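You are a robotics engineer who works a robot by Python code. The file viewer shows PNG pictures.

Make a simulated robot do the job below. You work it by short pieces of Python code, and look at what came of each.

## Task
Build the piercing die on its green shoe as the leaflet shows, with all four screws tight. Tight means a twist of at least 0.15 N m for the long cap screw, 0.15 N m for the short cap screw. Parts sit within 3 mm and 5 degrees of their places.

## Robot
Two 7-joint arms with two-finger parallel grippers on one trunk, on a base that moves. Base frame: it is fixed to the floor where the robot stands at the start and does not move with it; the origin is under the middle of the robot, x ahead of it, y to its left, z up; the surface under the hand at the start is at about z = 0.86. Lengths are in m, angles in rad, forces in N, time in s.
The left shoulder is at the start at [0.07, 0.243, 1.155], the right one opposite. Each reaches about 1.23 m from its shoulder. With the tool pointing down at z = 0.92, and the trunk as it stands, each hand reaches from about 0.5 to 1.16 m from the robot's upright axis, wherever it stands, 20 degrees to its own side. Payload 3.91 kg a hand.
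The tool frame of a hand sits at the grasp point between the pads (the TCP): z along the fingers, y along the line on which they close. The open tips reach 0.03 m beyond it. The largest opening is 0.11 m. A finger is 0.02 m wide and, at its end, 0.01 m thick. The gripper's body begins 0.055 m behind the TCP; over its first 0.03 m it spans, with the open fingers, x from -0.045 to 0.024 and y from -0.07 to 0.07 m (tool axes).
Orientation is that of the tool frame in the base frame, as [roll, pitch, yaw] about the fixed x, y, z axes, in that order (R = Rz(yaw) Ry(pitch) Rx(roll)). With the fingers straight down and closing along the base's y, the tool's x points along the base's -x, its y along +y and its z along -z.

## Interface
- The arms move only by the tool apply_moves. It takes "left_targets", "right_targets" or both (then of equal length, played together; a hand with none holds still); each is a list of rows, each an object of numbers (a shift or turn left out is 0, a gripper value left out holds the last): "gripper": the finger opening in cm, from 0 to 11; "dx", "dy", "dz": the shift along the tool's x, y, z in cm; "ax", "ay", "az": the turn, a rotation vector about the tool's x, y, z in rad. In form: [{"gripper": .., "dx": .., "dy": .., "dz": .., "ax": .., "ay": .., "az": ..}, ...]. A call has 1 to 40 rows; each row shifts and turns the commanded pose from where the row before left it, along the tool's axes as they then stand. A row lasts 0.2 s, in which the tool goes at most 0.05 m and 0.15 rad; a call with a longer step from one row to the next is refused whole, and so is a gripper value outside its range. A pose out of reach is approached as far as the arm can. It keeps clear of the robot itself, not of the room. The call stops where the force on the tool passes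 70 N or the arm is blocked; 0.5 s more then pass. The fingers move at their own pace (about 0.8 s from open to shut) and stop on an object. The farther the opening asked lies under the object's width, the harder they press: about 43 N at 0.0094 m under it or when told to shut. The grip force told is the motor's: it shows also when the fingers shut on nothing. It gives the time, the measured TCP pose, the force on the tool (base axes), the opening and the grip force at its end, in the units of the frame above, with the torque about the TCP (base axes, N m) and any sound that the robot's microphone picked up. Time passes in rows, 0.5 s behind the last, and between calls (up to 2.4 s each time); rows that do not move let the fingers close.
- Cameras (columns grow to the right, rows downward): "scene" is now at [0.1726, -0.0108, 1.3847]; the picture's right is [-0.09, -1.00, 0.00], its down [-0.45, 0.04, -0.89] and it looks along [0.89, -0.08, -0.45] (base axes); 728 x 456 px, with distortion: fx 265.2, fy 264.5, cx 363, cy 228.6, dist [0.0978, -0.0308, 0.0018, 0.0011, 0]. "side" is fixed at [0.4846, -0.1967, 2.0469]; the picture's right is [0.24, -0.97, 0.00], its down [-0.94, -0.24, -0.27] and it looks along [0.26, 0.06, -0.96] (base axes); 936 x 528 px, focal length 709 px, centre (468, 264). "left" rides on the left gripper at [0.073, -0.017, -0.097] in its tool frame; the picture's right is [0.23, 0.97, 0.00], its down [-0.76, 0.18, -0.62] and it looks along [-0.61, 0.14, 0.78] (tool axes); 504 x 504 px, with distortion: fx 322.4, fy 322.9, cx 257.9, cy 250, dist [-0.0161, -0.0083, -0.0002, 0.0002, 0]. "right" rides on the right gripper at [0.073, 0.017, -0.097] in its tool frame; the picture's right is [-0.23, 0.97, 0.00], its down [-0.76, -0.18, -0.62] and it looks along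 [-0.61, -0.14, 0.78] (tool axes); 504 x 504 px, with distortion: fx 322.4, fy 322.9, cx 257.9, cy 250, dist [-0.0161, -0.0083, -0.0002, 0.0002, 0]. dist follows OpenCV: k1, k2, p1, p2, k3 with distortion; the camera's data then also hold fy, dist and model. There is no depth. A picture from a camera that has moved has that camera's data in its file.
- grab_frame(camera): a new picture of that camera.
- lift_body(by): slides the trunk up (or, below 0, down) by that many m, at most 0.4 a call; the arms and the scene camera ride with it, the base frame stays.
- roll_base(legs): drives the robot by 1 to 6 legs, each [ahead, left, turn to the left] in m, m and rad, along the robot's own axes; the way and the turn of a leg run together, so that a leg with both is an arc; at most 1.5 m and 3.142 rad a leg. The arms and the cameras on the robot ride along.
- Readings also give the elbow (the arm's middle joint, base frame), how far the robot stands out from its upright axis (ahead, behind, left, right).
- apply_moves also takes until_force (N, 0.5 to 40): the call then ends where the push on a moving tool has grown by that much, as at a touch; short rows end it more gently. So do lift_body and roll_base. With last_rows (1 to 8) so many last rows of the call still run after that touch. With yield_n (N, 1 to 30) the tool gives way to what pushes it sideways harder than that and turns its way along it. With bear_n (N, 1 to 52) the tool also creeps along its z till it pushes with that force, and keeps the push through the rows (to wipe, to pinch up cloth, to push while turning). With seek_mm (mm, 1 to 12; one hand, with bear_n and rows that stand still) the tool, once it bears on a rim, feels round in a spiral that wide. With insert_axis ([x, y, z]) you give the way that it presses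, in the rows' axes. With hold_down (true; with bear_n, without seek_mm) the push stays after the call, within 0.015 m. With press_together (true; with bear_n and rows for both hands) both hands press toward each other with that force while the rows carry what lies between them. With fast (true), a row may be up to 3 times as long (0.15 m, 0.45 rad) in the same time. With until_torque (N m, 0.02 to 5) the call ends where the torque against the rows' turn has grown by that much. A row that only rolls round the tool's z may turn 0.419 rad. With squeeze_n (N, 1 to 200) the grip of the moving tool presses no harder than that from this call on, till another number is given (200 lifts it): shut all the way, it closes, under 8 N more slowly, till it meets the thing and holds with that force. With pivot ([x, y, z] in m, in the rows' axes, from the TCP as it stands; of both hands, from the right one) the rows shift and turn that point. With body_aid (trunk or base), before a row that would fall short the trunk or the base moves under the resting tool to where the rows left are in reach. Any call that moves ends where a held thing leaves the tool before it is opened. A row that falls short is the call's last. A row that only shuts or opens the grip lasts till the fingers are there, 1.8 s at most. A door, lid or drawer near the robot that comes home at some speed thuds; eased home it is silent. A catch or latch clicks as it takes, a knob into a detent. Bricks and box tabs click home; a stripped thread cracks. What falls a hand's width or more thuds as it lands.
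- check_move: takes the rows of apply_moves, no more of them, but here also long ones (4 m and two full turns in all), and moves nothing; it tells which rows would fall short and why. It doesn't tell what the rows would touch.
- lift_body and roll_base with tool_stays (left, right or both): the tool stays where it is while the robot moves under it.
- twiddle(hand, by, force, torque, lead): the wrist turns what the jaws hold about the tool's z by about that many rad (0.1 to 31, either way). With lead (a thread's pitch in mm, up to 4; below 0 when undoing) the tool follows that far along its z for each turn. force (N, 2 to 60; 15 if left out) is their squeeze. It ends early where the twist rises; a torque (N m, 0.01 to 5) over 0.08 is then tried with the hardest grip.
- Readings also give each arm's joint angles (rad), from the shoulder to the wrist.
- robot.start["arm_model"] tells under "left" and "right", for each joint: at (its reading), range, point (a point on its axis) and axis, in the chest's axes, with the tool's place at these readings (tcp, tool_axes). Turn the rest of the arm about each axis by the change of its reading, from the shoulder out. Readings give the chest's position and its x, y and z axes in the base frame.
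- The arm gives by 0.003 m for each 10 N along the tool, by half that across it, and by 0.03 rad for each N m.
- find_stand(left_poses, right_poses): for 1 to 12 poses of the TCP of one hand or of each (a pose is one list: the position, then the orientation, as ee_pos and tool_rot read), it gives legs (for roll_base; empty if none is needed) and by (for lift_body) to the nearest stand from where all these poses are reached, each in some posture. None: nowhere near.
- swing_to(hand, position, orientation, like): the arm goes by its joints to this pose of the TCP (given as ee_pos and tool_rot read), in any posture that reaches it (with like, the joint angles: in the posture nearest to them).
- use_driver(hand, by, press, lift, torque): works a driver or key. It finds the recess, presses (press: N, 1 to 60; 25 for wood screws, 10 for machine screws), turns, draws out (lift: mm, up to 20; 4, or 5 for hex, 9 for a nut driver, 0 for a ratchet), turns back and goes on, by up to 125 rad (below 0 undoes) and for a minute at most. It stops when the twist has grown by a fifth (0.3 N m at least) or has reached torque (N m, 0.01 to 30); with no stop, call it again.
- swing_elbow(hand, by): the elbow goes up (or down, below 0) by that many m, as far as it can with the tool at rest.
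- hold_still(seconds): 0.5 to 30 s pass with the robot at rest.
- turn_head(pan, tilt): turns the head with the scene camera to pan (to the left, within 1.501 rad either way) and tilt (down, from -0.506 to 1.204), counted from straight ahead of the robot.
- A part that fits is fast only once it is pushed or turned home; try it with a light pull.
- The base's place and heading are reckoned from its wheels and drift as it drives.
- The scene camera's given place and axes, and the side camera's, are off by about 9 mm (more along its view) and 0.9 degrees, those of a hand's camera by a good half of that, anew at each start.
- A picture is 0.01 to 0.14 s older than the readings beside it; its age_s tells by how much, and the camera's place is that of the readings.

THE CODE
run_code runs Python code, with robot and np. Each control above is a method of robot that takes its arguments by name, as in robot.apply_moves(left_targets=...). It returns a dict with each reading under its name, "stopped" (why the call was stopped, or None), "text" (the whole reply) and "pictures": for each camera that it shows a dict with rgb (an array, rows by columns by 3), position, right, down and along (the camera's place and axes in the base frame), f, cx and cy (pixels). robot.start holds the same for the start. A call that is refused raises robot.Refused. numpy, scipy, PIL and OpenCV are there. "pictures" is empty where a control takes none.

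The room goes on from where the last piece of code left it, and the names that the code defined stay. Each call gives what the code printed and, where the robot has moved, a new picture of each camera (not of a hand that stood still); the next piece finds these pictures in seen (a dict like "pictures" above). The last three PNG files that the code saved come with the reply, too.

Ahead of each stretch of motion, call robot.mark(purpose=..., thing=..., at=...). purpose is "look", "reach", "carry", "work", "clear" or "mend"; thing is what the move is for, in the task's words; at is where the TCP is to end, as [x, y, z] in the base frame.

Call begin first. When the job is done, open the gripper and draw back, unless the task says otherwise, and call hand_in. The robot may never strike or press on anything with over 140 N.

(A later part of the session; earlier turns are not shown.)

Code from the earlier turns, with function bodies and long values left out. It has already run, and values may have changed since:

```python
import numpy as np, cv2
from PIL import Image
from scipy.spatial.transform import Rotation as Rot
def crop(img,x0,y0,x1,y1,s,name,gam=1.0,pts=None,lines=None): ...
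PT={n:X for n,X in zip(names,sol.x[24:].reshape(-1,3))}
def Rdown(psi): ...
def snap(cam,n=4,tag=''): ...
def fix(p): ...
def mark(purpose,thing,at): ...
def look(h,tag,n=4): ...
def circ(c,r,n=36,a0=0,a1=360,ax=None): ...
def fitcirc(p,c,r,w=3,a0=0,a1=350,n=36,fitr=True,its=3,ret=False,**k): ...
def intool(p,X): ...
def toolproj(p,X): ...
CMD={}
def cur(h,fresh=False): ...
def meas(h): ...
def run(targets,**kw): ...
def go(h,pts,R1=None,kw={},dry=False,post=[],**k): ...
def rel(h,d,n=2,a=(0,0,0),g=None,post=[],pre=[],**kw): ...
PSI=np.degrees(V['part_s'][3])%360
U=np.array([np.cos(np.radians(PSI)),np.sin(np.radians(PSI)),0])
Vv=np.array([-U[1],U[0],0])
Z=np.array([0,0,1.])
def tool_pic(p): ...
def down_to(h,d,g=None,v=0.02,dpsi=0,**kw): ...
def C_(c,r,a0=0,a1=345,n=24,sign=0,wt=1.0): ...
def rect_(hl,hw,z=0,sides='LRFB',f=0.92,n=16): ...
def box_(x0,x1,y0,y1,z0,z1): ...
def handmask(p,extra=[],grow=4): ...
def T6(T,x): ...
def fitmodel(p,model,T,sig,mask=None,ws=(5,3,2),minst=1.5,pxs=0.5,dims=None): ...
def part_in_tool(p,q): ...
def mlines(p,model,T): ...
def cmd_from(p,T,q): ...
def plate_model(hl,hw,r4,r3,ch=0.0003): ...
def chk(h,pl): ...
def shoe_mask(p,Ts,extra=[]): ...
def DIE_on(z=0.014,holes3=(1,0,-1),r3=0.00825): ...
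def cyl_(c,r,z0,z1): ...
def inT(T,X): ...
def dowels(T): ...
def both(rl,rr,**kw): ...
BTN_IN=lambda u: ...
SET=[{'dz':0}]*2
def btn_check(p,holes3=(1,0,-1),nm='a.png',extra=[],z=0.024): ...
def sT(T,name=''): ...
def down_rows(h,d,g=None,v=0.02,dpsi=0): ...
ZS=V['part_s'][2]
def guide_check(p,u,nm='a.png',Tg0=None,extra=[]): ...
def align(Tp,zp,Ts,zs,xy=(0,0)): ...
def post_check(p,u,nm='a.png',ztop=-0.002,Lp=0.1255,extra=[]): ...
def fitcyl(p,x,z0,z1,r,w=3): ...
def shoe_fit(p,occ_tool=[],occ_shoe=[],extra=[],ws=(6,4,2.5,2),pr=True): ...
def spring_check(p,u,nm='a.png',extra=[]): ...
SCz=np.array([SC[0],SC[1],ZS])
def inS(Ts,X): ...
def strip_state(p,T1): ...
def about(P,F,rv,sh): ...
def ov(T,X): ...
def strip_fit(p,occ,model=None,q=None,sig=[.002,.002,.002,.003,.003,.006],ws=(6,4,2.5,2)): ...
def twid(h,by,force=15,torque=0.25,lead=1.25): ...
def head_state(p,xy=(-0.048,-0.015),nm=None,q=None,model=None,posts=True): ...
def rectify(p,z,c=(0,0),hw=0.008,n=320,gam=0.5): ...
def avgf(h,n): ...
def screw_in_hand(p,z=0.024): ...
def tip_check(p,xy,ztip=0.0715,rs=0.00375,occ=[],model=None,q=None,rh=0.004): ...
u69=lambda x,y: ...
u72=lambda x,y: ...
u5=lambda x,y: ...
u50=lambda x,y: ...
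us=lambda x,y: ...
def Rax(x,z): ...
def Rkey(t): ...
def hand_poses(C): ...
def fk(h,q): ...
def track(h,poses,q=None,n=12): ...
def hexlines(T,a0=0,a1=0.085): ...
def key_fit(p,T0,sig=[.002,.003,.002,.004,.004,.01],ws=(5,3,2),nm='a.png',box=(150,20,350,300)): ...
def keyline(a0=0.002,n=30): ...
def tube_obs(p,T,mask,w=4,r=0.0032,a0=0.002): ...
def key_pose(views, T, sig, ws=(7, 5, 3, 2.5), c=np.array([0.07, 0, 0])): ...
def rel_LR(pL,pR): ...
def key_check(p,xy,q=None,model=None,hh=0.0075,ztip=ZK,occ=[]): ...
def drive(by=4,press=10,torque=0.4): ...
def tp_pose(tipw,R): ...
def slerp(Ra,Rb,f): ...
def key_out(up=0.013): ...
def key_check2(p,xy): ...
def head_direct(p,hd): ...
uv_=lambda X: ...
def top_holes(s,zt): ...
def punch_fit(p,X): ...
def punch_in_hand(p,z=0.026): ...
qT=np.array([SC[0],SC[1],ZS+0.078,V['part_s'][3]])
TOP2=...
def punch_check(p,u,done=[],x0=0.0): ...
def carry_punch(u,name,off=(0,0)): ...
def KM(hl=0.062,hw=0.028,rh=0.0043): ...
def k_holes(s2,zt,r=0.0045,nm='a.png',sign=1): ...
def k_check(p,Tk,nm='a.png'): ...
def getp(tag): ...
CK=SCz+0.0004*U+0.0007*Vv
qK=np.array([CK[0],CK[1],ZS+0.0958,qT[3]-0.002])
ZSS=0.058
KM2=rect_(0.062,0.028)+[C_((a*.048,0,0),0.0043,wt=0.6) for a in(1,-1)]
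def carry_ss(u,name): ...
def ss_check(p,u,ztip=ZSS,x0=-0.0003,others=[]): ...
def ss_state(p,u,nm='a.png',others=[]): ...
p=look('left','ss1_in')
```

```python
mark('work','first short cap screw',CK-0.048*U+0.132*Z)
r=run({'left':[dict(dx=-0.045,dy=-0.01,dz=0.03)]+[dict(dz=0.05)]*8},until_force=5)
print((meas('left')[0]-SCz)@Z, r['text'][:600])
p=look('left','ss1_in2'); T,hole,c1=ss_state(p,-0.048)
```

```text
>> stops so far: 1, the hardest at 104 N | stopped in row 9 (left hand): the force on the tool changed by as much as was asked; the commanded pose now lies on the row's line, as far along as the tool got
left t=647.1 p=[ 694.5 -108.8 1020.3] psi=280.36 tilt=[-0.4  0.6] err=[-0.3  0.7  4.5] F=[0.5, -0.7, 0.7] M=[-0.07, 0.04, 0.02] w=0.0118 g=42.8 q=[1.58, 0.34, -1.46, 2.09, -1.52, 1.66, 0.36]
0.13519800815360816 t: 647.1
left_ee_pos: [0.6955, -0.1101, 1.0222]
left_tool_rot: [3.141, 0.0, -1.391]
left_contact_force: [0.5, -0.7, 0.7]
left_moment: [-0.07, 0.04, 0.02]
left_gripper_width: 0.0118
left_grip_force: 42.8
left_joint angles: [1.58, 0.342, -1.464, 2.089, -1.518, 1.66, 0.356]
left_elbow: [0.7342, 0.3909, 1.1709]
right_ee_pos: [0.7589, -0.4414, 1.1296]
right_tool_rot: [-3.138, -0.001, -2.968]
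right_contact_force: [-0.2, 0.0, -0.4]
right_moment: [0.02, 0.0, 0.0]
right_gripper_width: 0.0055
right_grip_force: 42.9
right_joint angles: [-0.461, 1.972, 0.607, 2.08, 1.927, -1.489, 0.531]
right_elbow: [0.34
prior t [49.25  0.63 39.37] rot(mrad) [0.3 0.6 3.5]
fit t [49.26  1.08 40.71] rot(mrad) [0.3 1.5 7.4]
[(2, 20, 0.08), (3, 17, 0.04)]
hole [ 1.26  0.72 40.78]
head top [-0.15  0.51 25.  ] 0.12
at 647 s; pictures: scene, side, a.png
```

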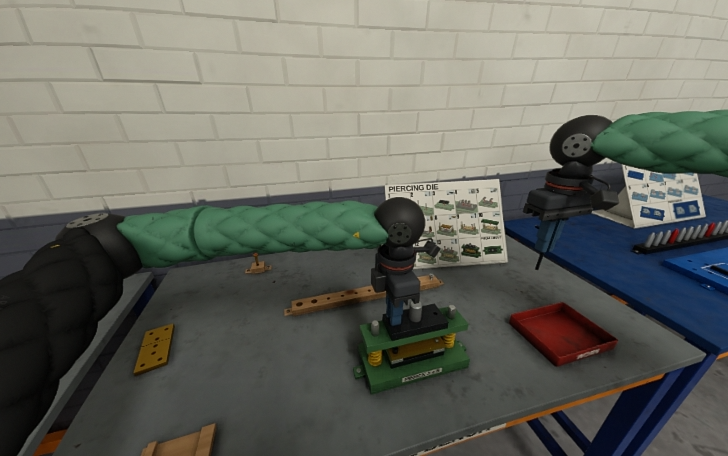

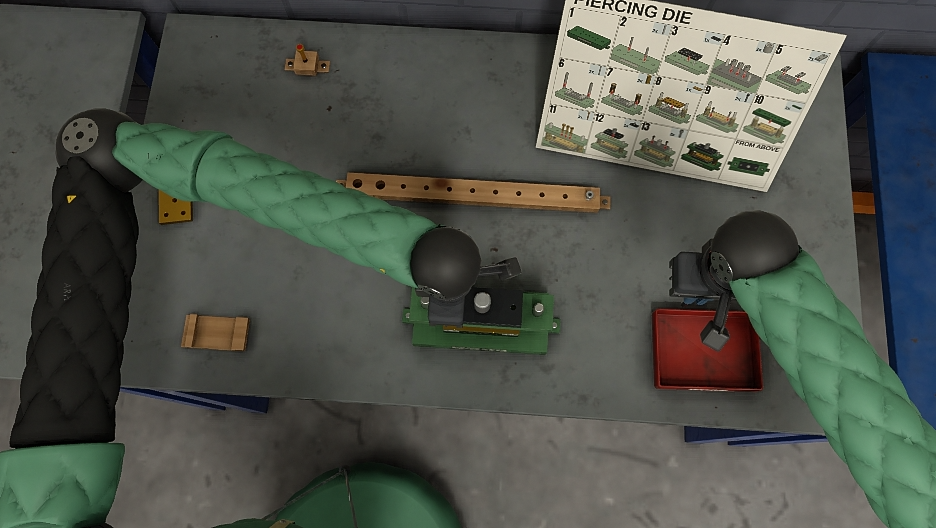

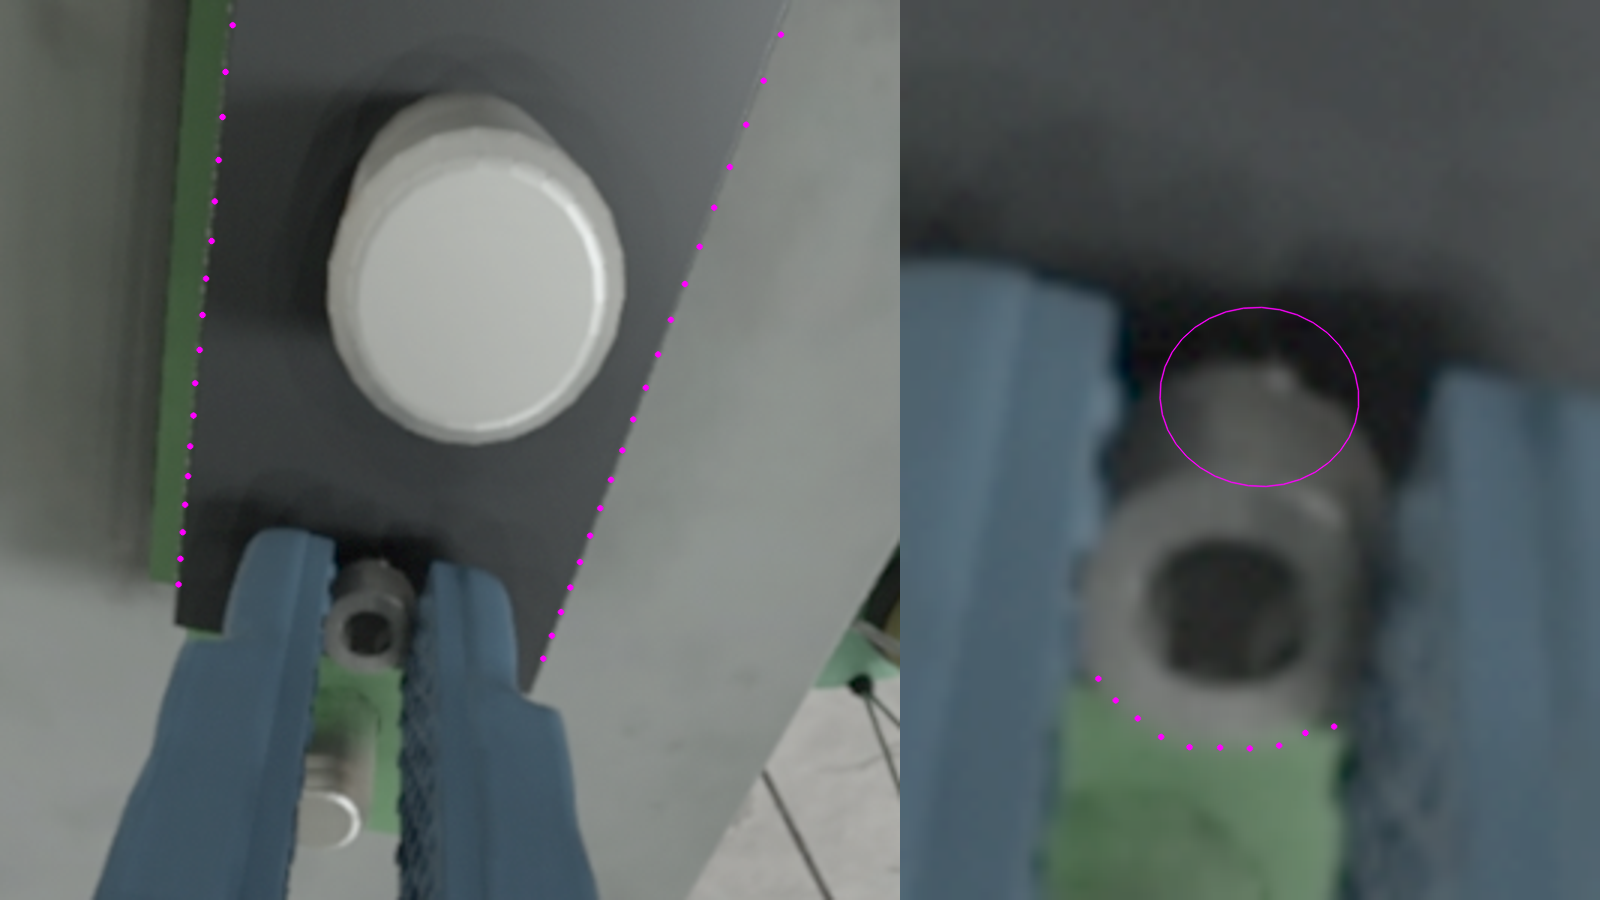

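```python
r=rel('left',[0.0001,0.0002,0.0024],2)
z0=meas('left')[0][2]
r=twid('left',31,force=43); print(r['text'][-700:]); print(r['stopped']); print('sank',z0-meas('left')[0][2])
p=look('left','ss1_tw1'); crop(p['rgb'],170,120,330,300,5,'a.png',0.5)
```

```text
>> stops so far: 1, the hardest at 104 N
left t=647.7 p=[ 694.5 -108.8 1020.3] psi=280.35 tilt=[0.6 0.8] err=[-0.1  0.9  2.4] F=[-0.4, -0.4, 6.5] M=[-0.05, 0.04, 0.0] w=0.0118 g=42.3 q=[1.58, 0.34, -1.46, 2.09, -1.52, 1.66, 0.36]
  >> left_mean force: [-0.19, 0.65, -0.53] | right_mean force: [-0.06, 0.01, -0.1] | stops so far: 1, the hardest at 104 N | fingers rolled: 21.817 | strokes: 8
left t=715.0 p=[ 695.2 -109.8 1015.7] psi=109.89 tilt=[ -8.3 -13.1] F=[0.8, 0.9, 0.4] M=[-0.01, 0.01, -0.01] w=0.02 g=0.1 q=[1.47, 0.34, -1.37, 2.09, -1.57, 1.75, -2.62]
[0.7588, -0.4415, 1.1295]
right_tool_rot: [-3.138, -0.001, -2.968]
right_contact_force: [-0.4, 0.3, 0.0]
right_mean force: [-0.06, 0.01, -0.1]
right_moment: [-0.03, -0.01, -0.02]
right_gripper_width: 0.0055
right_grip_force: 43.2
right_joint angles: [-0.461, 1.972, 0.607, 2.08, 1.927, -1.489, 0.531]
right_elbow: [0.344, -0.7332, 1.3555]
trunk travel left (down, up): [-0.606, 0.334]
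robot x, y, heading: [0.1442, -0.0037, 0.001]
stands out: [0.672, 0.27, 0.46, 0.834]
chest position: [0.1545, -0.0045, 1.1592]
chest axes: [[1.0, 0.0019, -0.0083], [-0.0019, 1.0, 0.0036], [0.0083, -0.0036, 1.0]]
head pan, tilt: [-0.091, 0.457]
stops so far: 1, the hardest at 104 N
fingers rolled: 21.817
strokes: 8
None
sank 0.004641678197000232
at 715 s; pictures: scene, left, side, a.png
```

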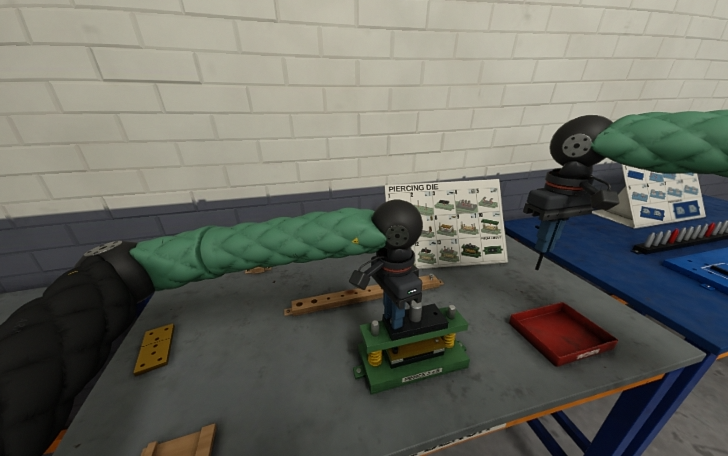

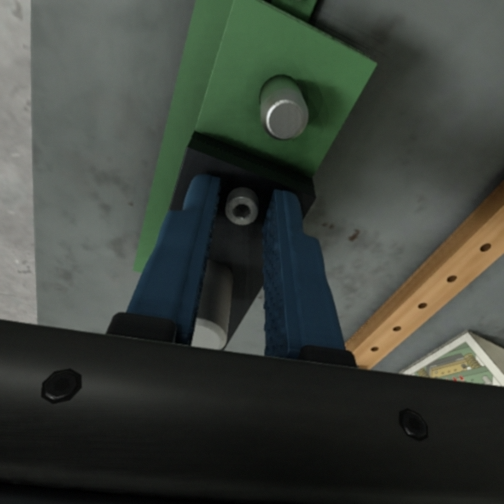

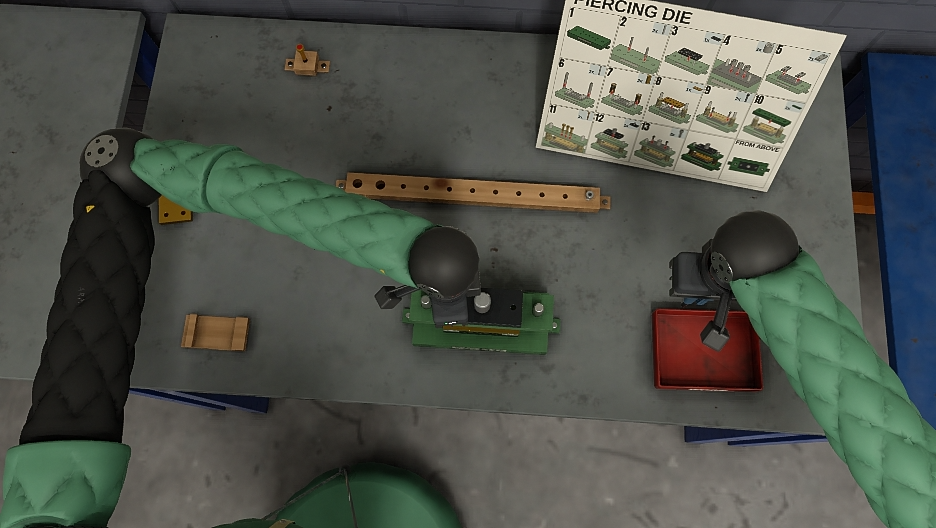

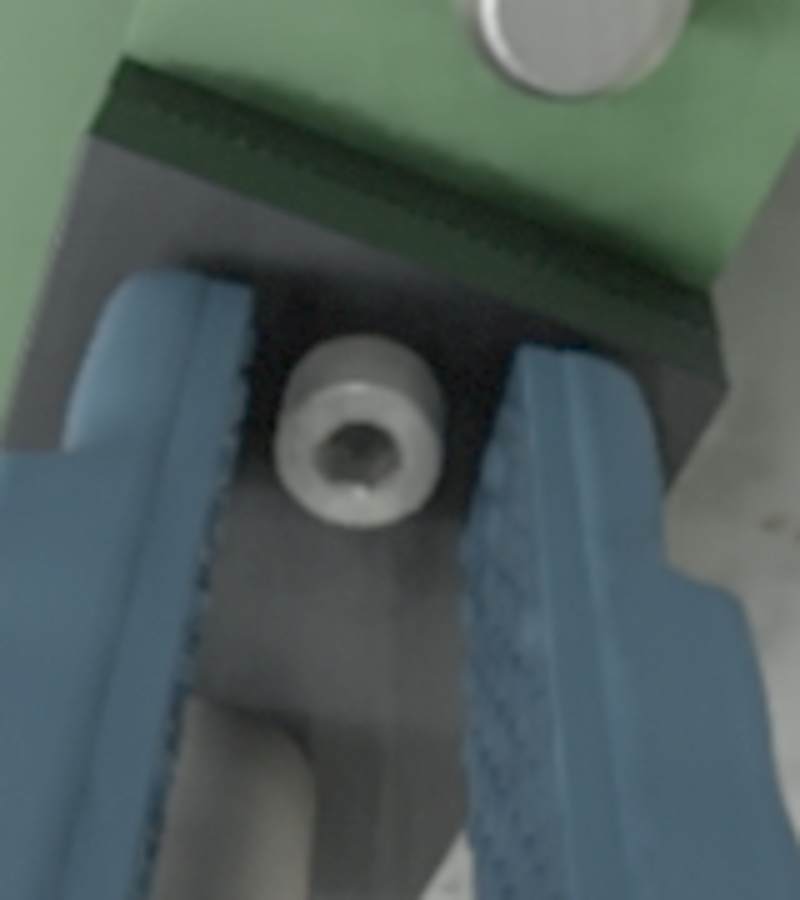

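```python
pg=dict(p,rgb=255*(p['rgb']/255.)**0.6); T0=part_in_tool(p,qK); sT(T0,'prior')
occ=[cyl_((0,0),0.008,0.022,0.04),inT(T0,cyl_((0,0),0.014,0,0.039))]
T,e,rp=fitmodel(pg,KM2,T0,[.002,.002,.001,.003,.003,.005],handmask(p,occ,2),ws=(6,4,2.5,2)); sT(T,'fit'); print(rp); hole=inT(T,np.array([-0.048,0,0])); print('hole',hole*1000)
T1=part_in_tool(p,qT); T1f,e1,rp=fitmodel(pg,TOP2[:4],T1,[.002,.002,.001,.003,.003,.005],handmask(p,[inT(T,box_(-0.062,0.062,-0.028,0.028,-0.018,0))],2),ws=(6,4,2.5,2)); sT(T1,'top prior'); sT(T1f,'top fit'); print(rp,inT(T1f,np.array([-0.048,0,0.018]))*1000)
tp=tool_pic(pg); c1,r_,er,e5=fitcirc(tp,np.array([0,0,0.025]),0.0065,w=3,a0=80,a1=280,n=20,ret=True); print('head',c1*1000,r_*2000,er)
c2,r_,er,e6=fitcirc(tp,np.array([0,0,0.033]),0.0065,w=3,a0=-70,a1=70,n=14,ret=True,fitr=False); print('foot',c2*1000,er)
crop(p['rgb'],130,0,400,340,3,'a.png',0.5,pts=np.vstack([e,e1,e5,e6]))
s2=fix(snap('side',8)); kh=k_holes(s2,ZS+0.0955,nm='b.png')
```

```text
prior t [-46.9   -8.64  35.3 ] rot(mrad) [-11.5  10.5 169.8]
fit t [-49.43  -8.21  36.81] rot(mrad) [-11.4  10.1 174.3]
[(0, 15, 0.0), (2, 5, 0.06), (3, 11, 0.01)]
hole [-2.1633  0.11   36.2747]
top prior t [-46.23  -9.05  53.1 ] rot(mrad) [-11.5  10.5 167.8]
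top fit t [-46.91  -7.95  52.85] rot(mrad) [-11.5  10.6 173. ]
[(0, 13, 0.03), (2, 11, -0.04), (3, 10, -0.03)] [ 0.1958  0.0808 34.3035]
head [-0.0677 -0.2309 25.    ] 13.13880643511242 0.06779646935750173
foot [-0.1647 -0.1617 33.    ] 0.020704360056016318
-1 hole [-47.37   1.95  95.5 ] 10.12 0.64
1 hole [48.44  0.88 95.5 ] 7.78 0.17
at 715 s; pictures: a.png, b.png
```

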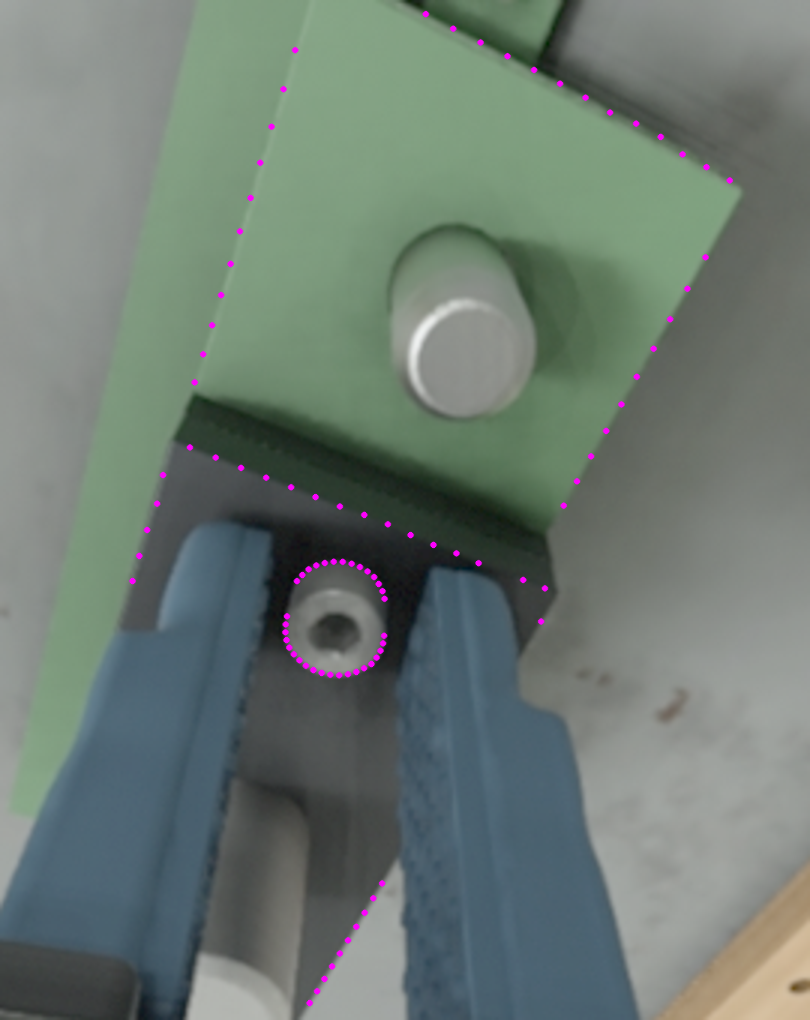

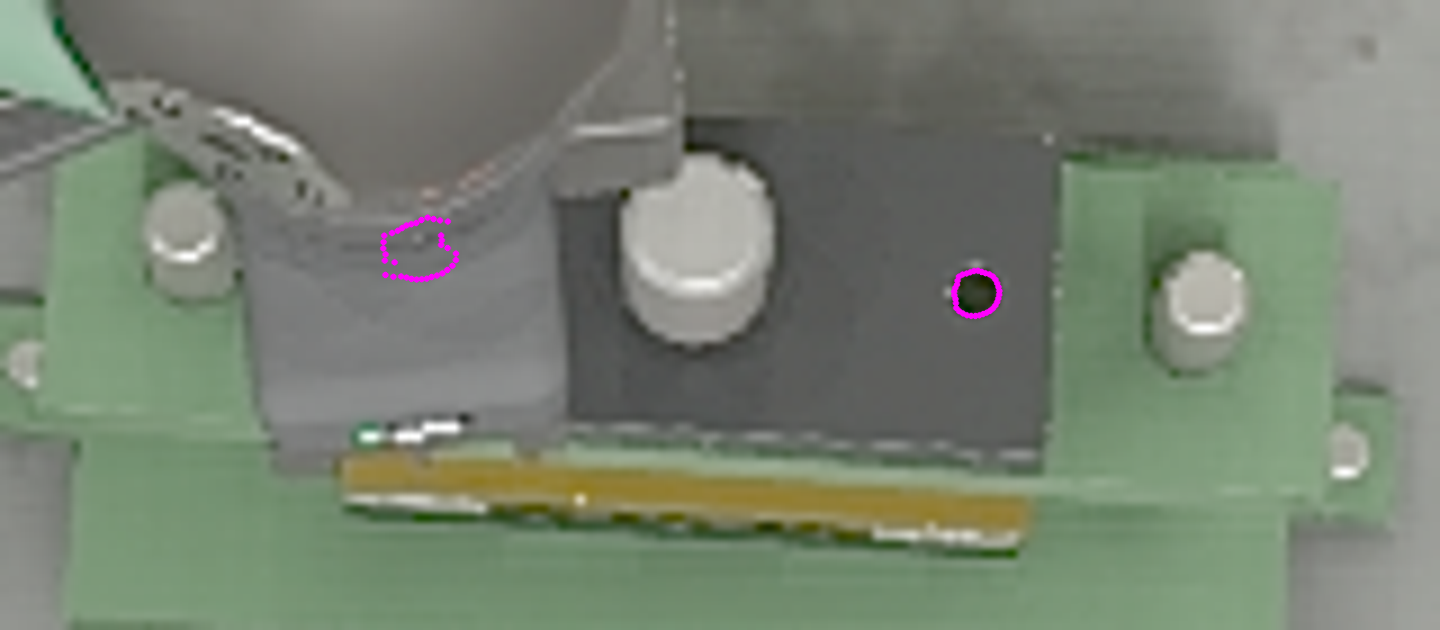

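```python
def rollback(h,psi,n=7,dxy=(0,0),dz=0):
    p0,R0=cur(h); ps=np.degrees(np.arctan2(R0[1,0],R0[0,0]))%360
    ang=np.radians((psi-ps)%360); Rl=Rdown(ps)
    a=Rot.from_matrix(R0.T@Rl).as_rotvec()
    rows=[dict(ax=a[0],ay=a[1],az=a[2],dx=dxy[0]*100,dy=dxy[1]*100,dz=dz*100)]+[dict(az=-ang/n)]*n
    print(np.round(a,4),ang); return run({h:rows})
r=rollback('left',PSI,n=8)
z0=meas('left')[0][2]
r=twid('left',14,force=15,torque=0.05); print(r['text'][-300:]); print(r['stopped']); print('sank',z0-meas('left')[0][2])
p=look('left','ss1_tw2'); crop(p['rgb'],170,120,330,300,5,'a.png',0.5)
s2=fix(snap('side',8)); kh=k_holes(s2,ZS+0.0955,nm='b.png')
```

```text
[-0.0123  0.0094 -0.0001] 2.974778989028391
  >> stops so far: 1, the hardest at 104 N
left t=717.4 p=[ 693.1 -108.7 1015.7] psi=280.91 tilt=[-1.1  2.9] err=[-2.1  1.2  0. ] F=[0.5, 0.6, -0.8] M=[0.01, 0.01, 0.02] w=0.02 g=0.0 q=[1.57, 0.34, -1.45, 2.09, -1.52, 1.68, 0.37]
  >> left_mean force: [0.09, -0.33, 0.26] | right_mean force: [0.1, -0.16, -0.12] | stops so far: 1, the hardest at 104 N | fingers rolled: 3.019 | strokes: 4 | stopped: the twist at the wrist rose to the torque asked for
left t=740.1 p=[ 695.2 -109.8 1016. ] psi=269.57 tilt=[-3.7  1.2] F=[0.5, 0.1, 0.1] M=[-0.02, 0.0, 0.0] w=0.0213 g=0.1 q=[1.53, 0.34, -1.41, 2.09, -1.54, 1.71, 0.17]
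9, 0.833]
chest position: [0.1538, -0.0035, 1.1562]
chest axes: [[1.0, 0.0019, -0.0083], [-0.0019, 1.0, 0.0036], [0.0083, -0.0036, 1.0]]
head pan, tilt: [-0.091, 0.457]
stops so far: 1, the hardest at 104 N
fingers rolled: 3.019
strokes: 4
stopped: the twist at the wrist rose to the torque asked for
the twist at the wrist rose to the torque asked for
sank -0.00021851243188786285
-1 hole [-46.36  -0.64  95.5 ] 10.18 0.69
1 hole [48.45  0.88 95.5 ] 7.75 0.17
at 740 s; pictures: scene, left, side, a.png, b.png
```

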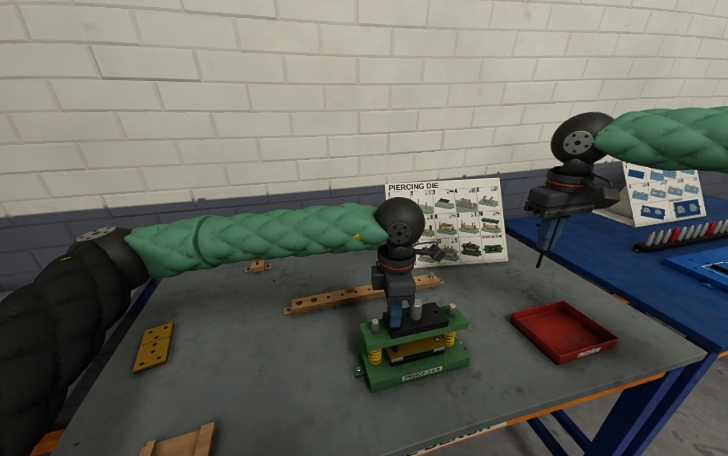

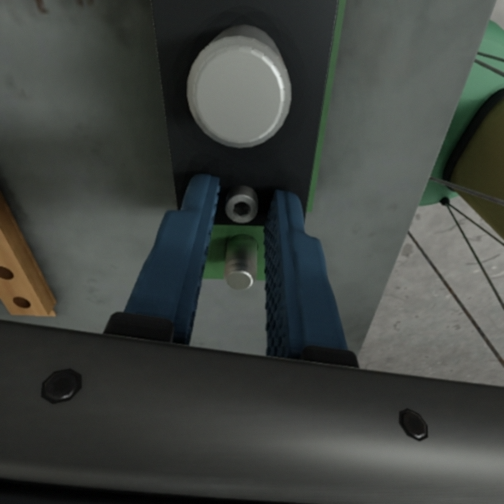

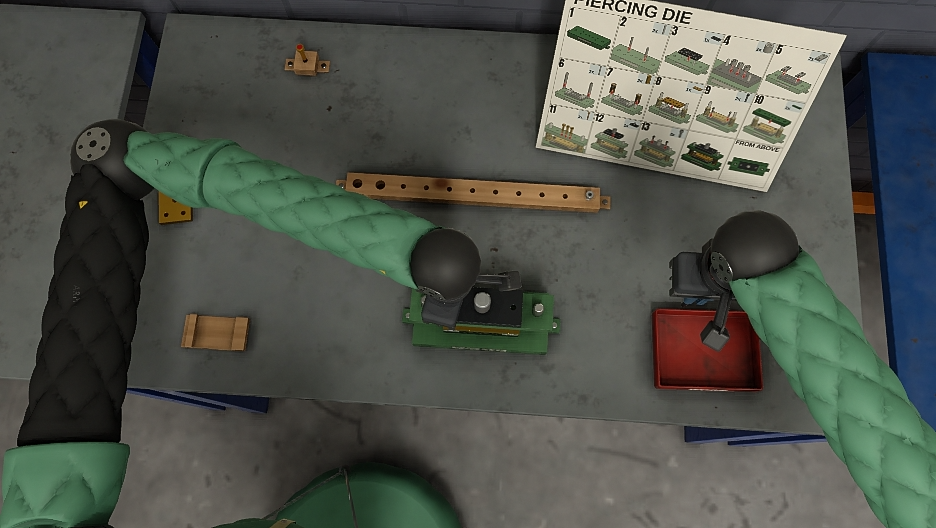

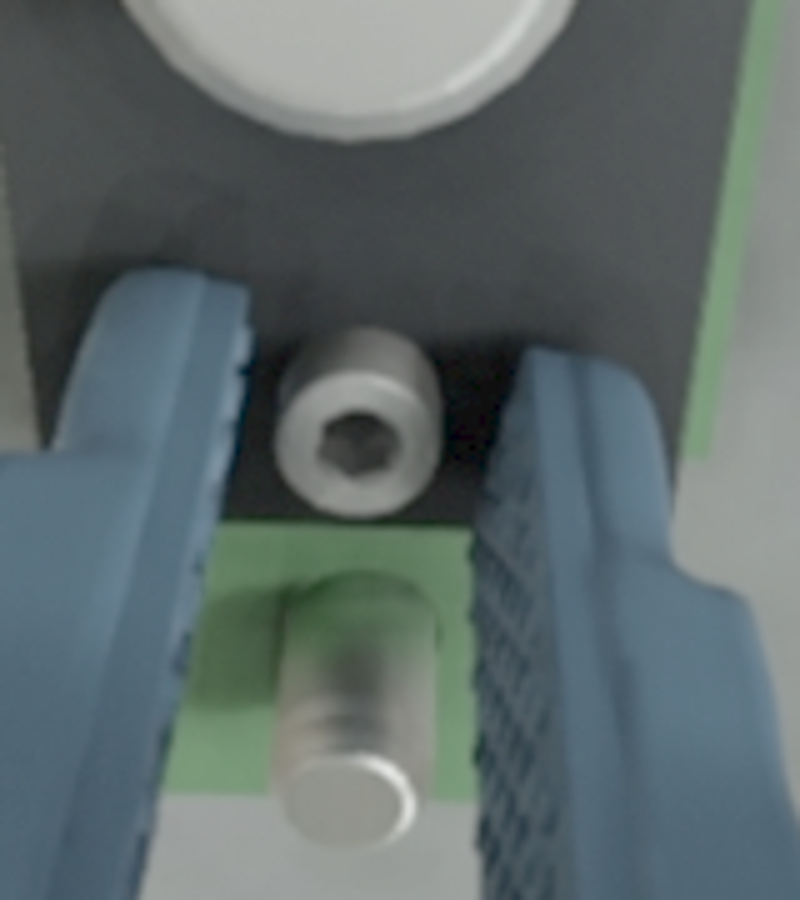

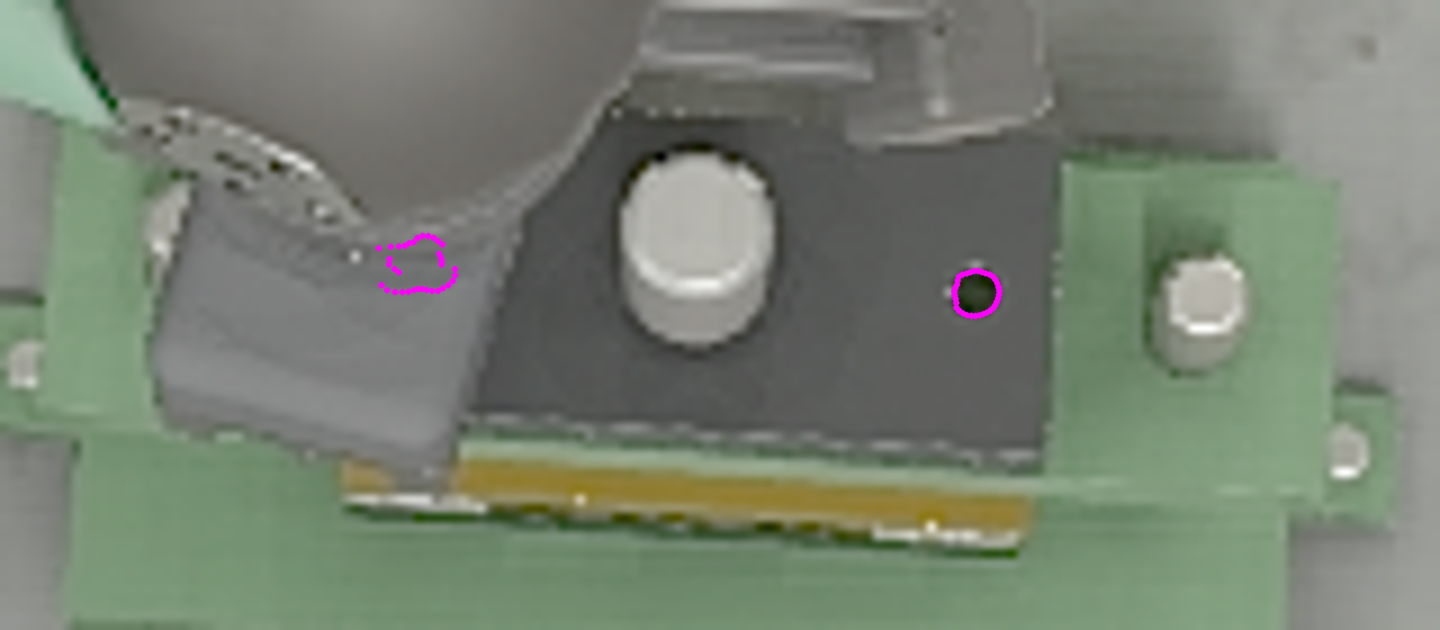

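```python
p0=cur('left')[0]; T=PT['ss2']+0.040*Z
mark('reach','second short cap screw',PT['ss2']+0.024*Z)
r=go('left',[np.array([p0[0],p0[1],1.085]),np.array([T[0],T[1],1.02]),T],PSI,rad=[0.02,0.045],g=2.8,gs=0.3,rs=(0.15,0.7),post=SET)
p=look('left','ss2_hover')
c,r_,e,ep=fitcirc(p,PT['ss2'],0.0065,w=5,a0=PSI+70,a1=PSI+290,n=24,sign=0,chan=(-1,0,1),ret=True); print(np.round(c*1000,2),round(r_*2000,2),round(e,2),np.round(intool(p,c)*1000,2))
crop(p['rgb'],180,100,320,280,6,'a.png',0.8,pts=ep)
```

```text
>> left_mean force: [0.17, 0.52, 0.19] | right_mean force: [-0.07, 0.45, -0.73] | stops so far: 1, the hardest at 104 N
left t=743.2 p=[ 960.9 -290.4  936.1] psi=280.53 tilt=[-2.9  1.6] err=[ 1.  -2.6  1.1] F=[0.0, -0.3, -0.1] M=[-0.01, 0.03, -0.02] w=0.0278 g=0.0 q=[1.54, -0.06, -1.55, 1.18, -1.61, 1.57, -0.15]
[ 959.52 -289.26  895.  ] 13.09 0.05 [-1.26  1.02 41.1 ]
at 743 s; pictures: scene, left, side, a.png
```

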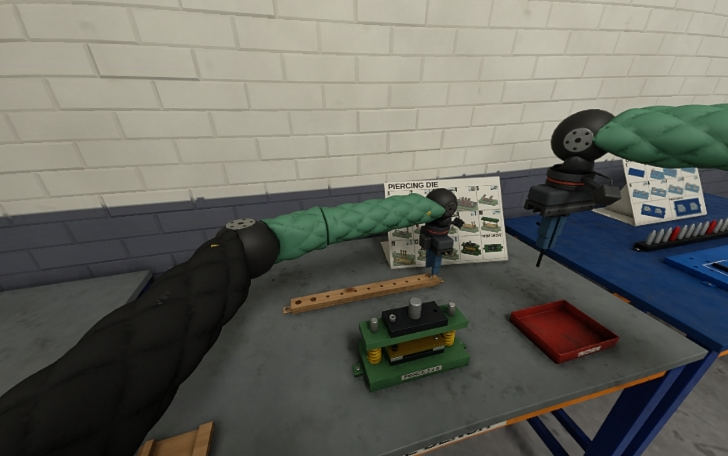

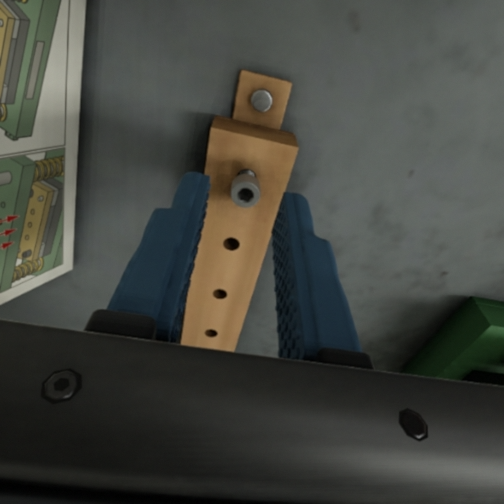

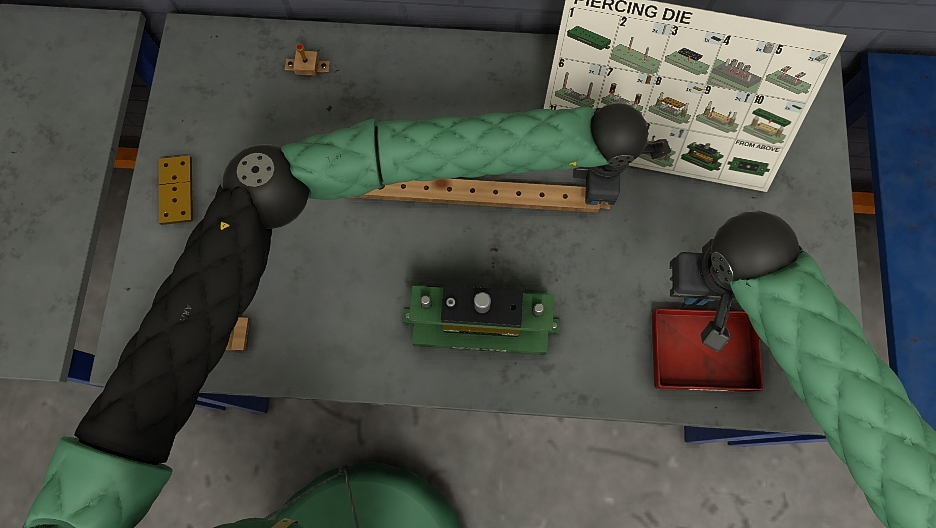

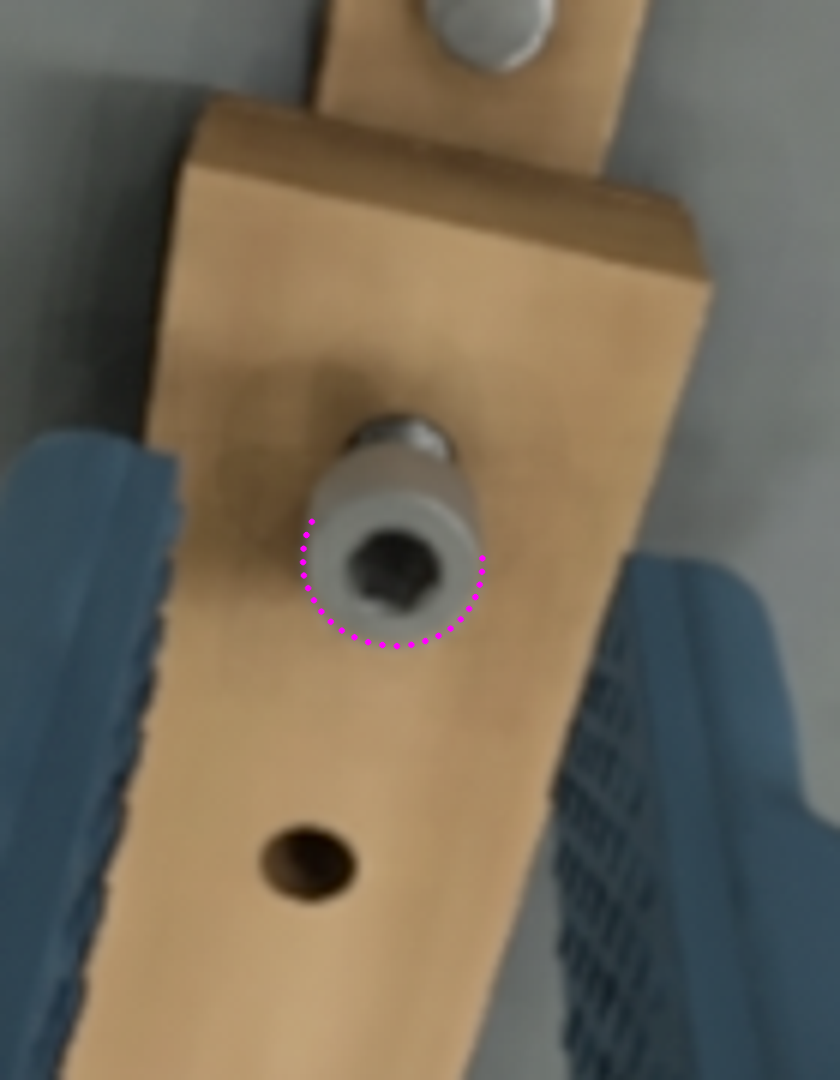

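```python
r=down_to('left',[0.0002,0.0006,0.0157],g=0)
p=look('left','ss2_grip'); c1,e5=screw_in_hand(p,0.025); crop(p['rgb'],190,140,300,250,7,'a.png',0.6,pts=e5)
```

```text
>> left_mean force: [-0.13, 0.09, 0.07] | right_mean force: [-0.11, 0.05, -0.24] | stops so far: 1, the hardest at 104 N
left t=744.8 p=[ 958.8 -289.2  920.3] psi=280.48 tilt=[-0.2 -2. ] err=[-0.9 -0.1  0.5] F=[0.1, 0.1, 0.7] M=[0.01, -0.03, -0.02] w=0.0119 g=43.3 q=[1.52, -0.05, -1.56, 1.19, -1.63, 1.55, -0.15]
head top [-0.81 -0.05 25.  ] 0.02
at 745 s; pictures: scene, left, side, a.png
```

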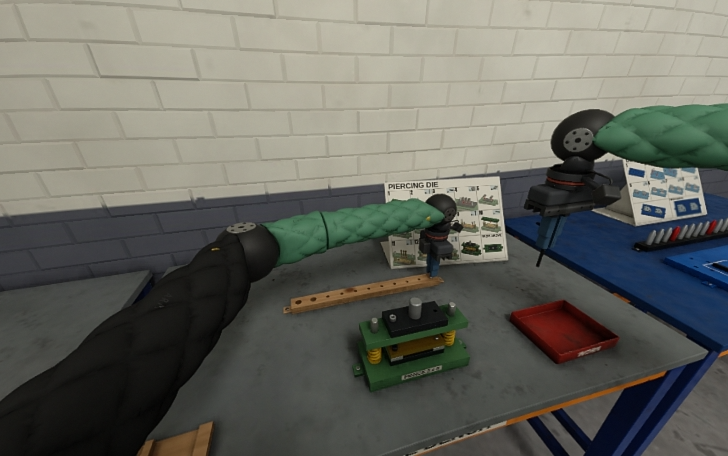

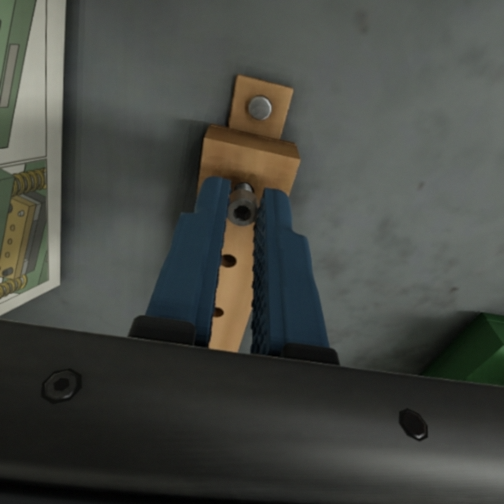

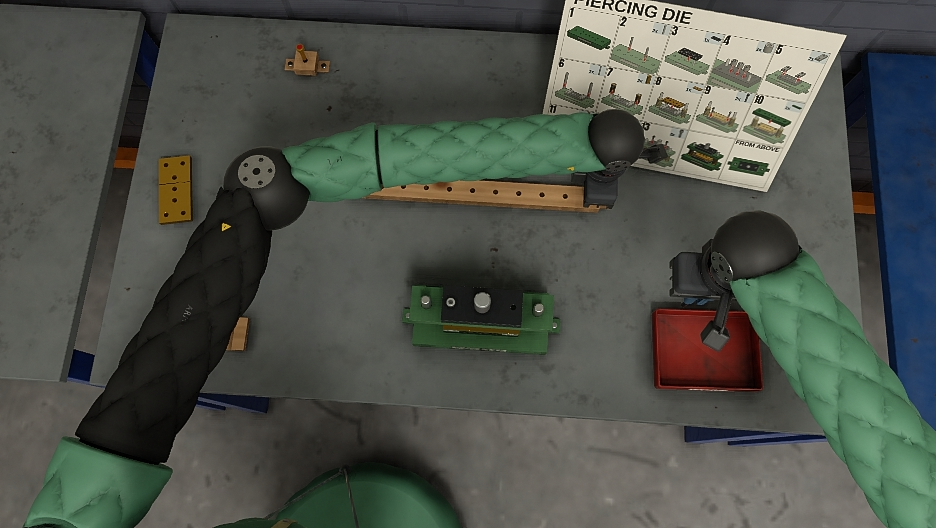

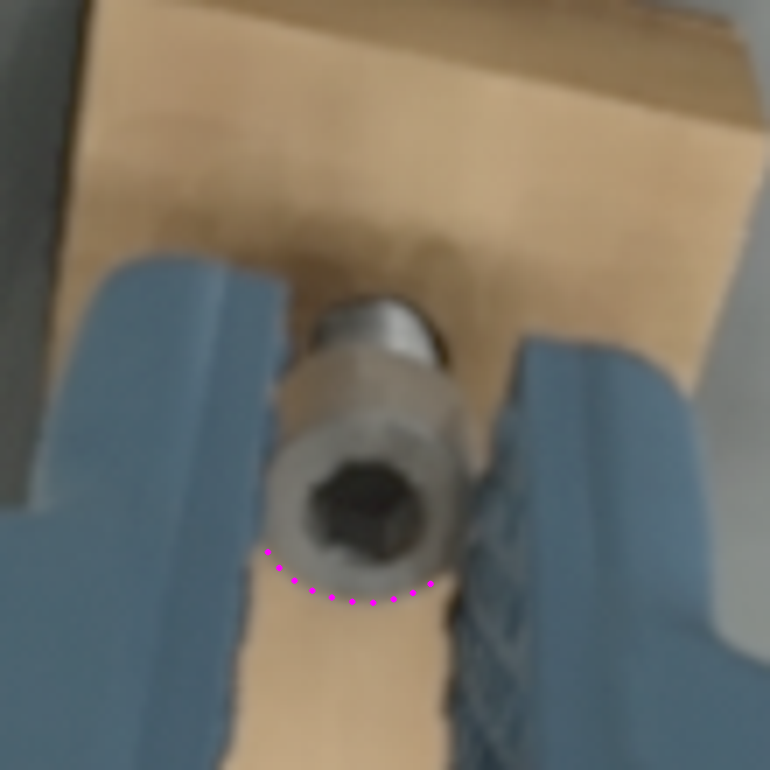

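```python
r=carry_ss(0.0484,'second short cap screw')
p=look('left','ss2_over'); T,hole,c2=ss_check(p,0.048,others=[-0.048],x0=-0.0005)
```

```text
>> left_mean force: [0.1, -0.44, -0.13] | right_mean force: [0.02, 0.06, -0.11] | stops so far: 1, the hardest at 104 N
left t=747.9 p=[ 710.1 -204.1 1048.5] psi=280.48 tilt=[ 0.3 -2.1] err=[-1.3  0.8  0.4] F=[0.5, 0.6, 0.4] M=[-0.01, 0.0, 0.01] w=0.0119 g=43.0 q=[1.63, 0.17, -1.45, 1.91, -1.48, 1.66, 0.36]
prior t [-47.49  -1.24  67.49] rot(mrad) [ 0.  -2.1  5.6]
fit t [-48.63  -0.48  67.28] rot(mrad) [-0.  -3.5  6.1]
[(0, 4, -0.2), (1, 16, -0.08), (2, 4, 0.4), (3, 9, 0.04), (4, 9, 0.42)]
hole [-0.63 -0.19 67.45]
cyl y0,y1,dia [-0.3  -0.42  8.27] med 0.05
tip [-0.76 -0.41 57.  ] 0.04
at 748 s; pictures: scene, left, side, a.png
```

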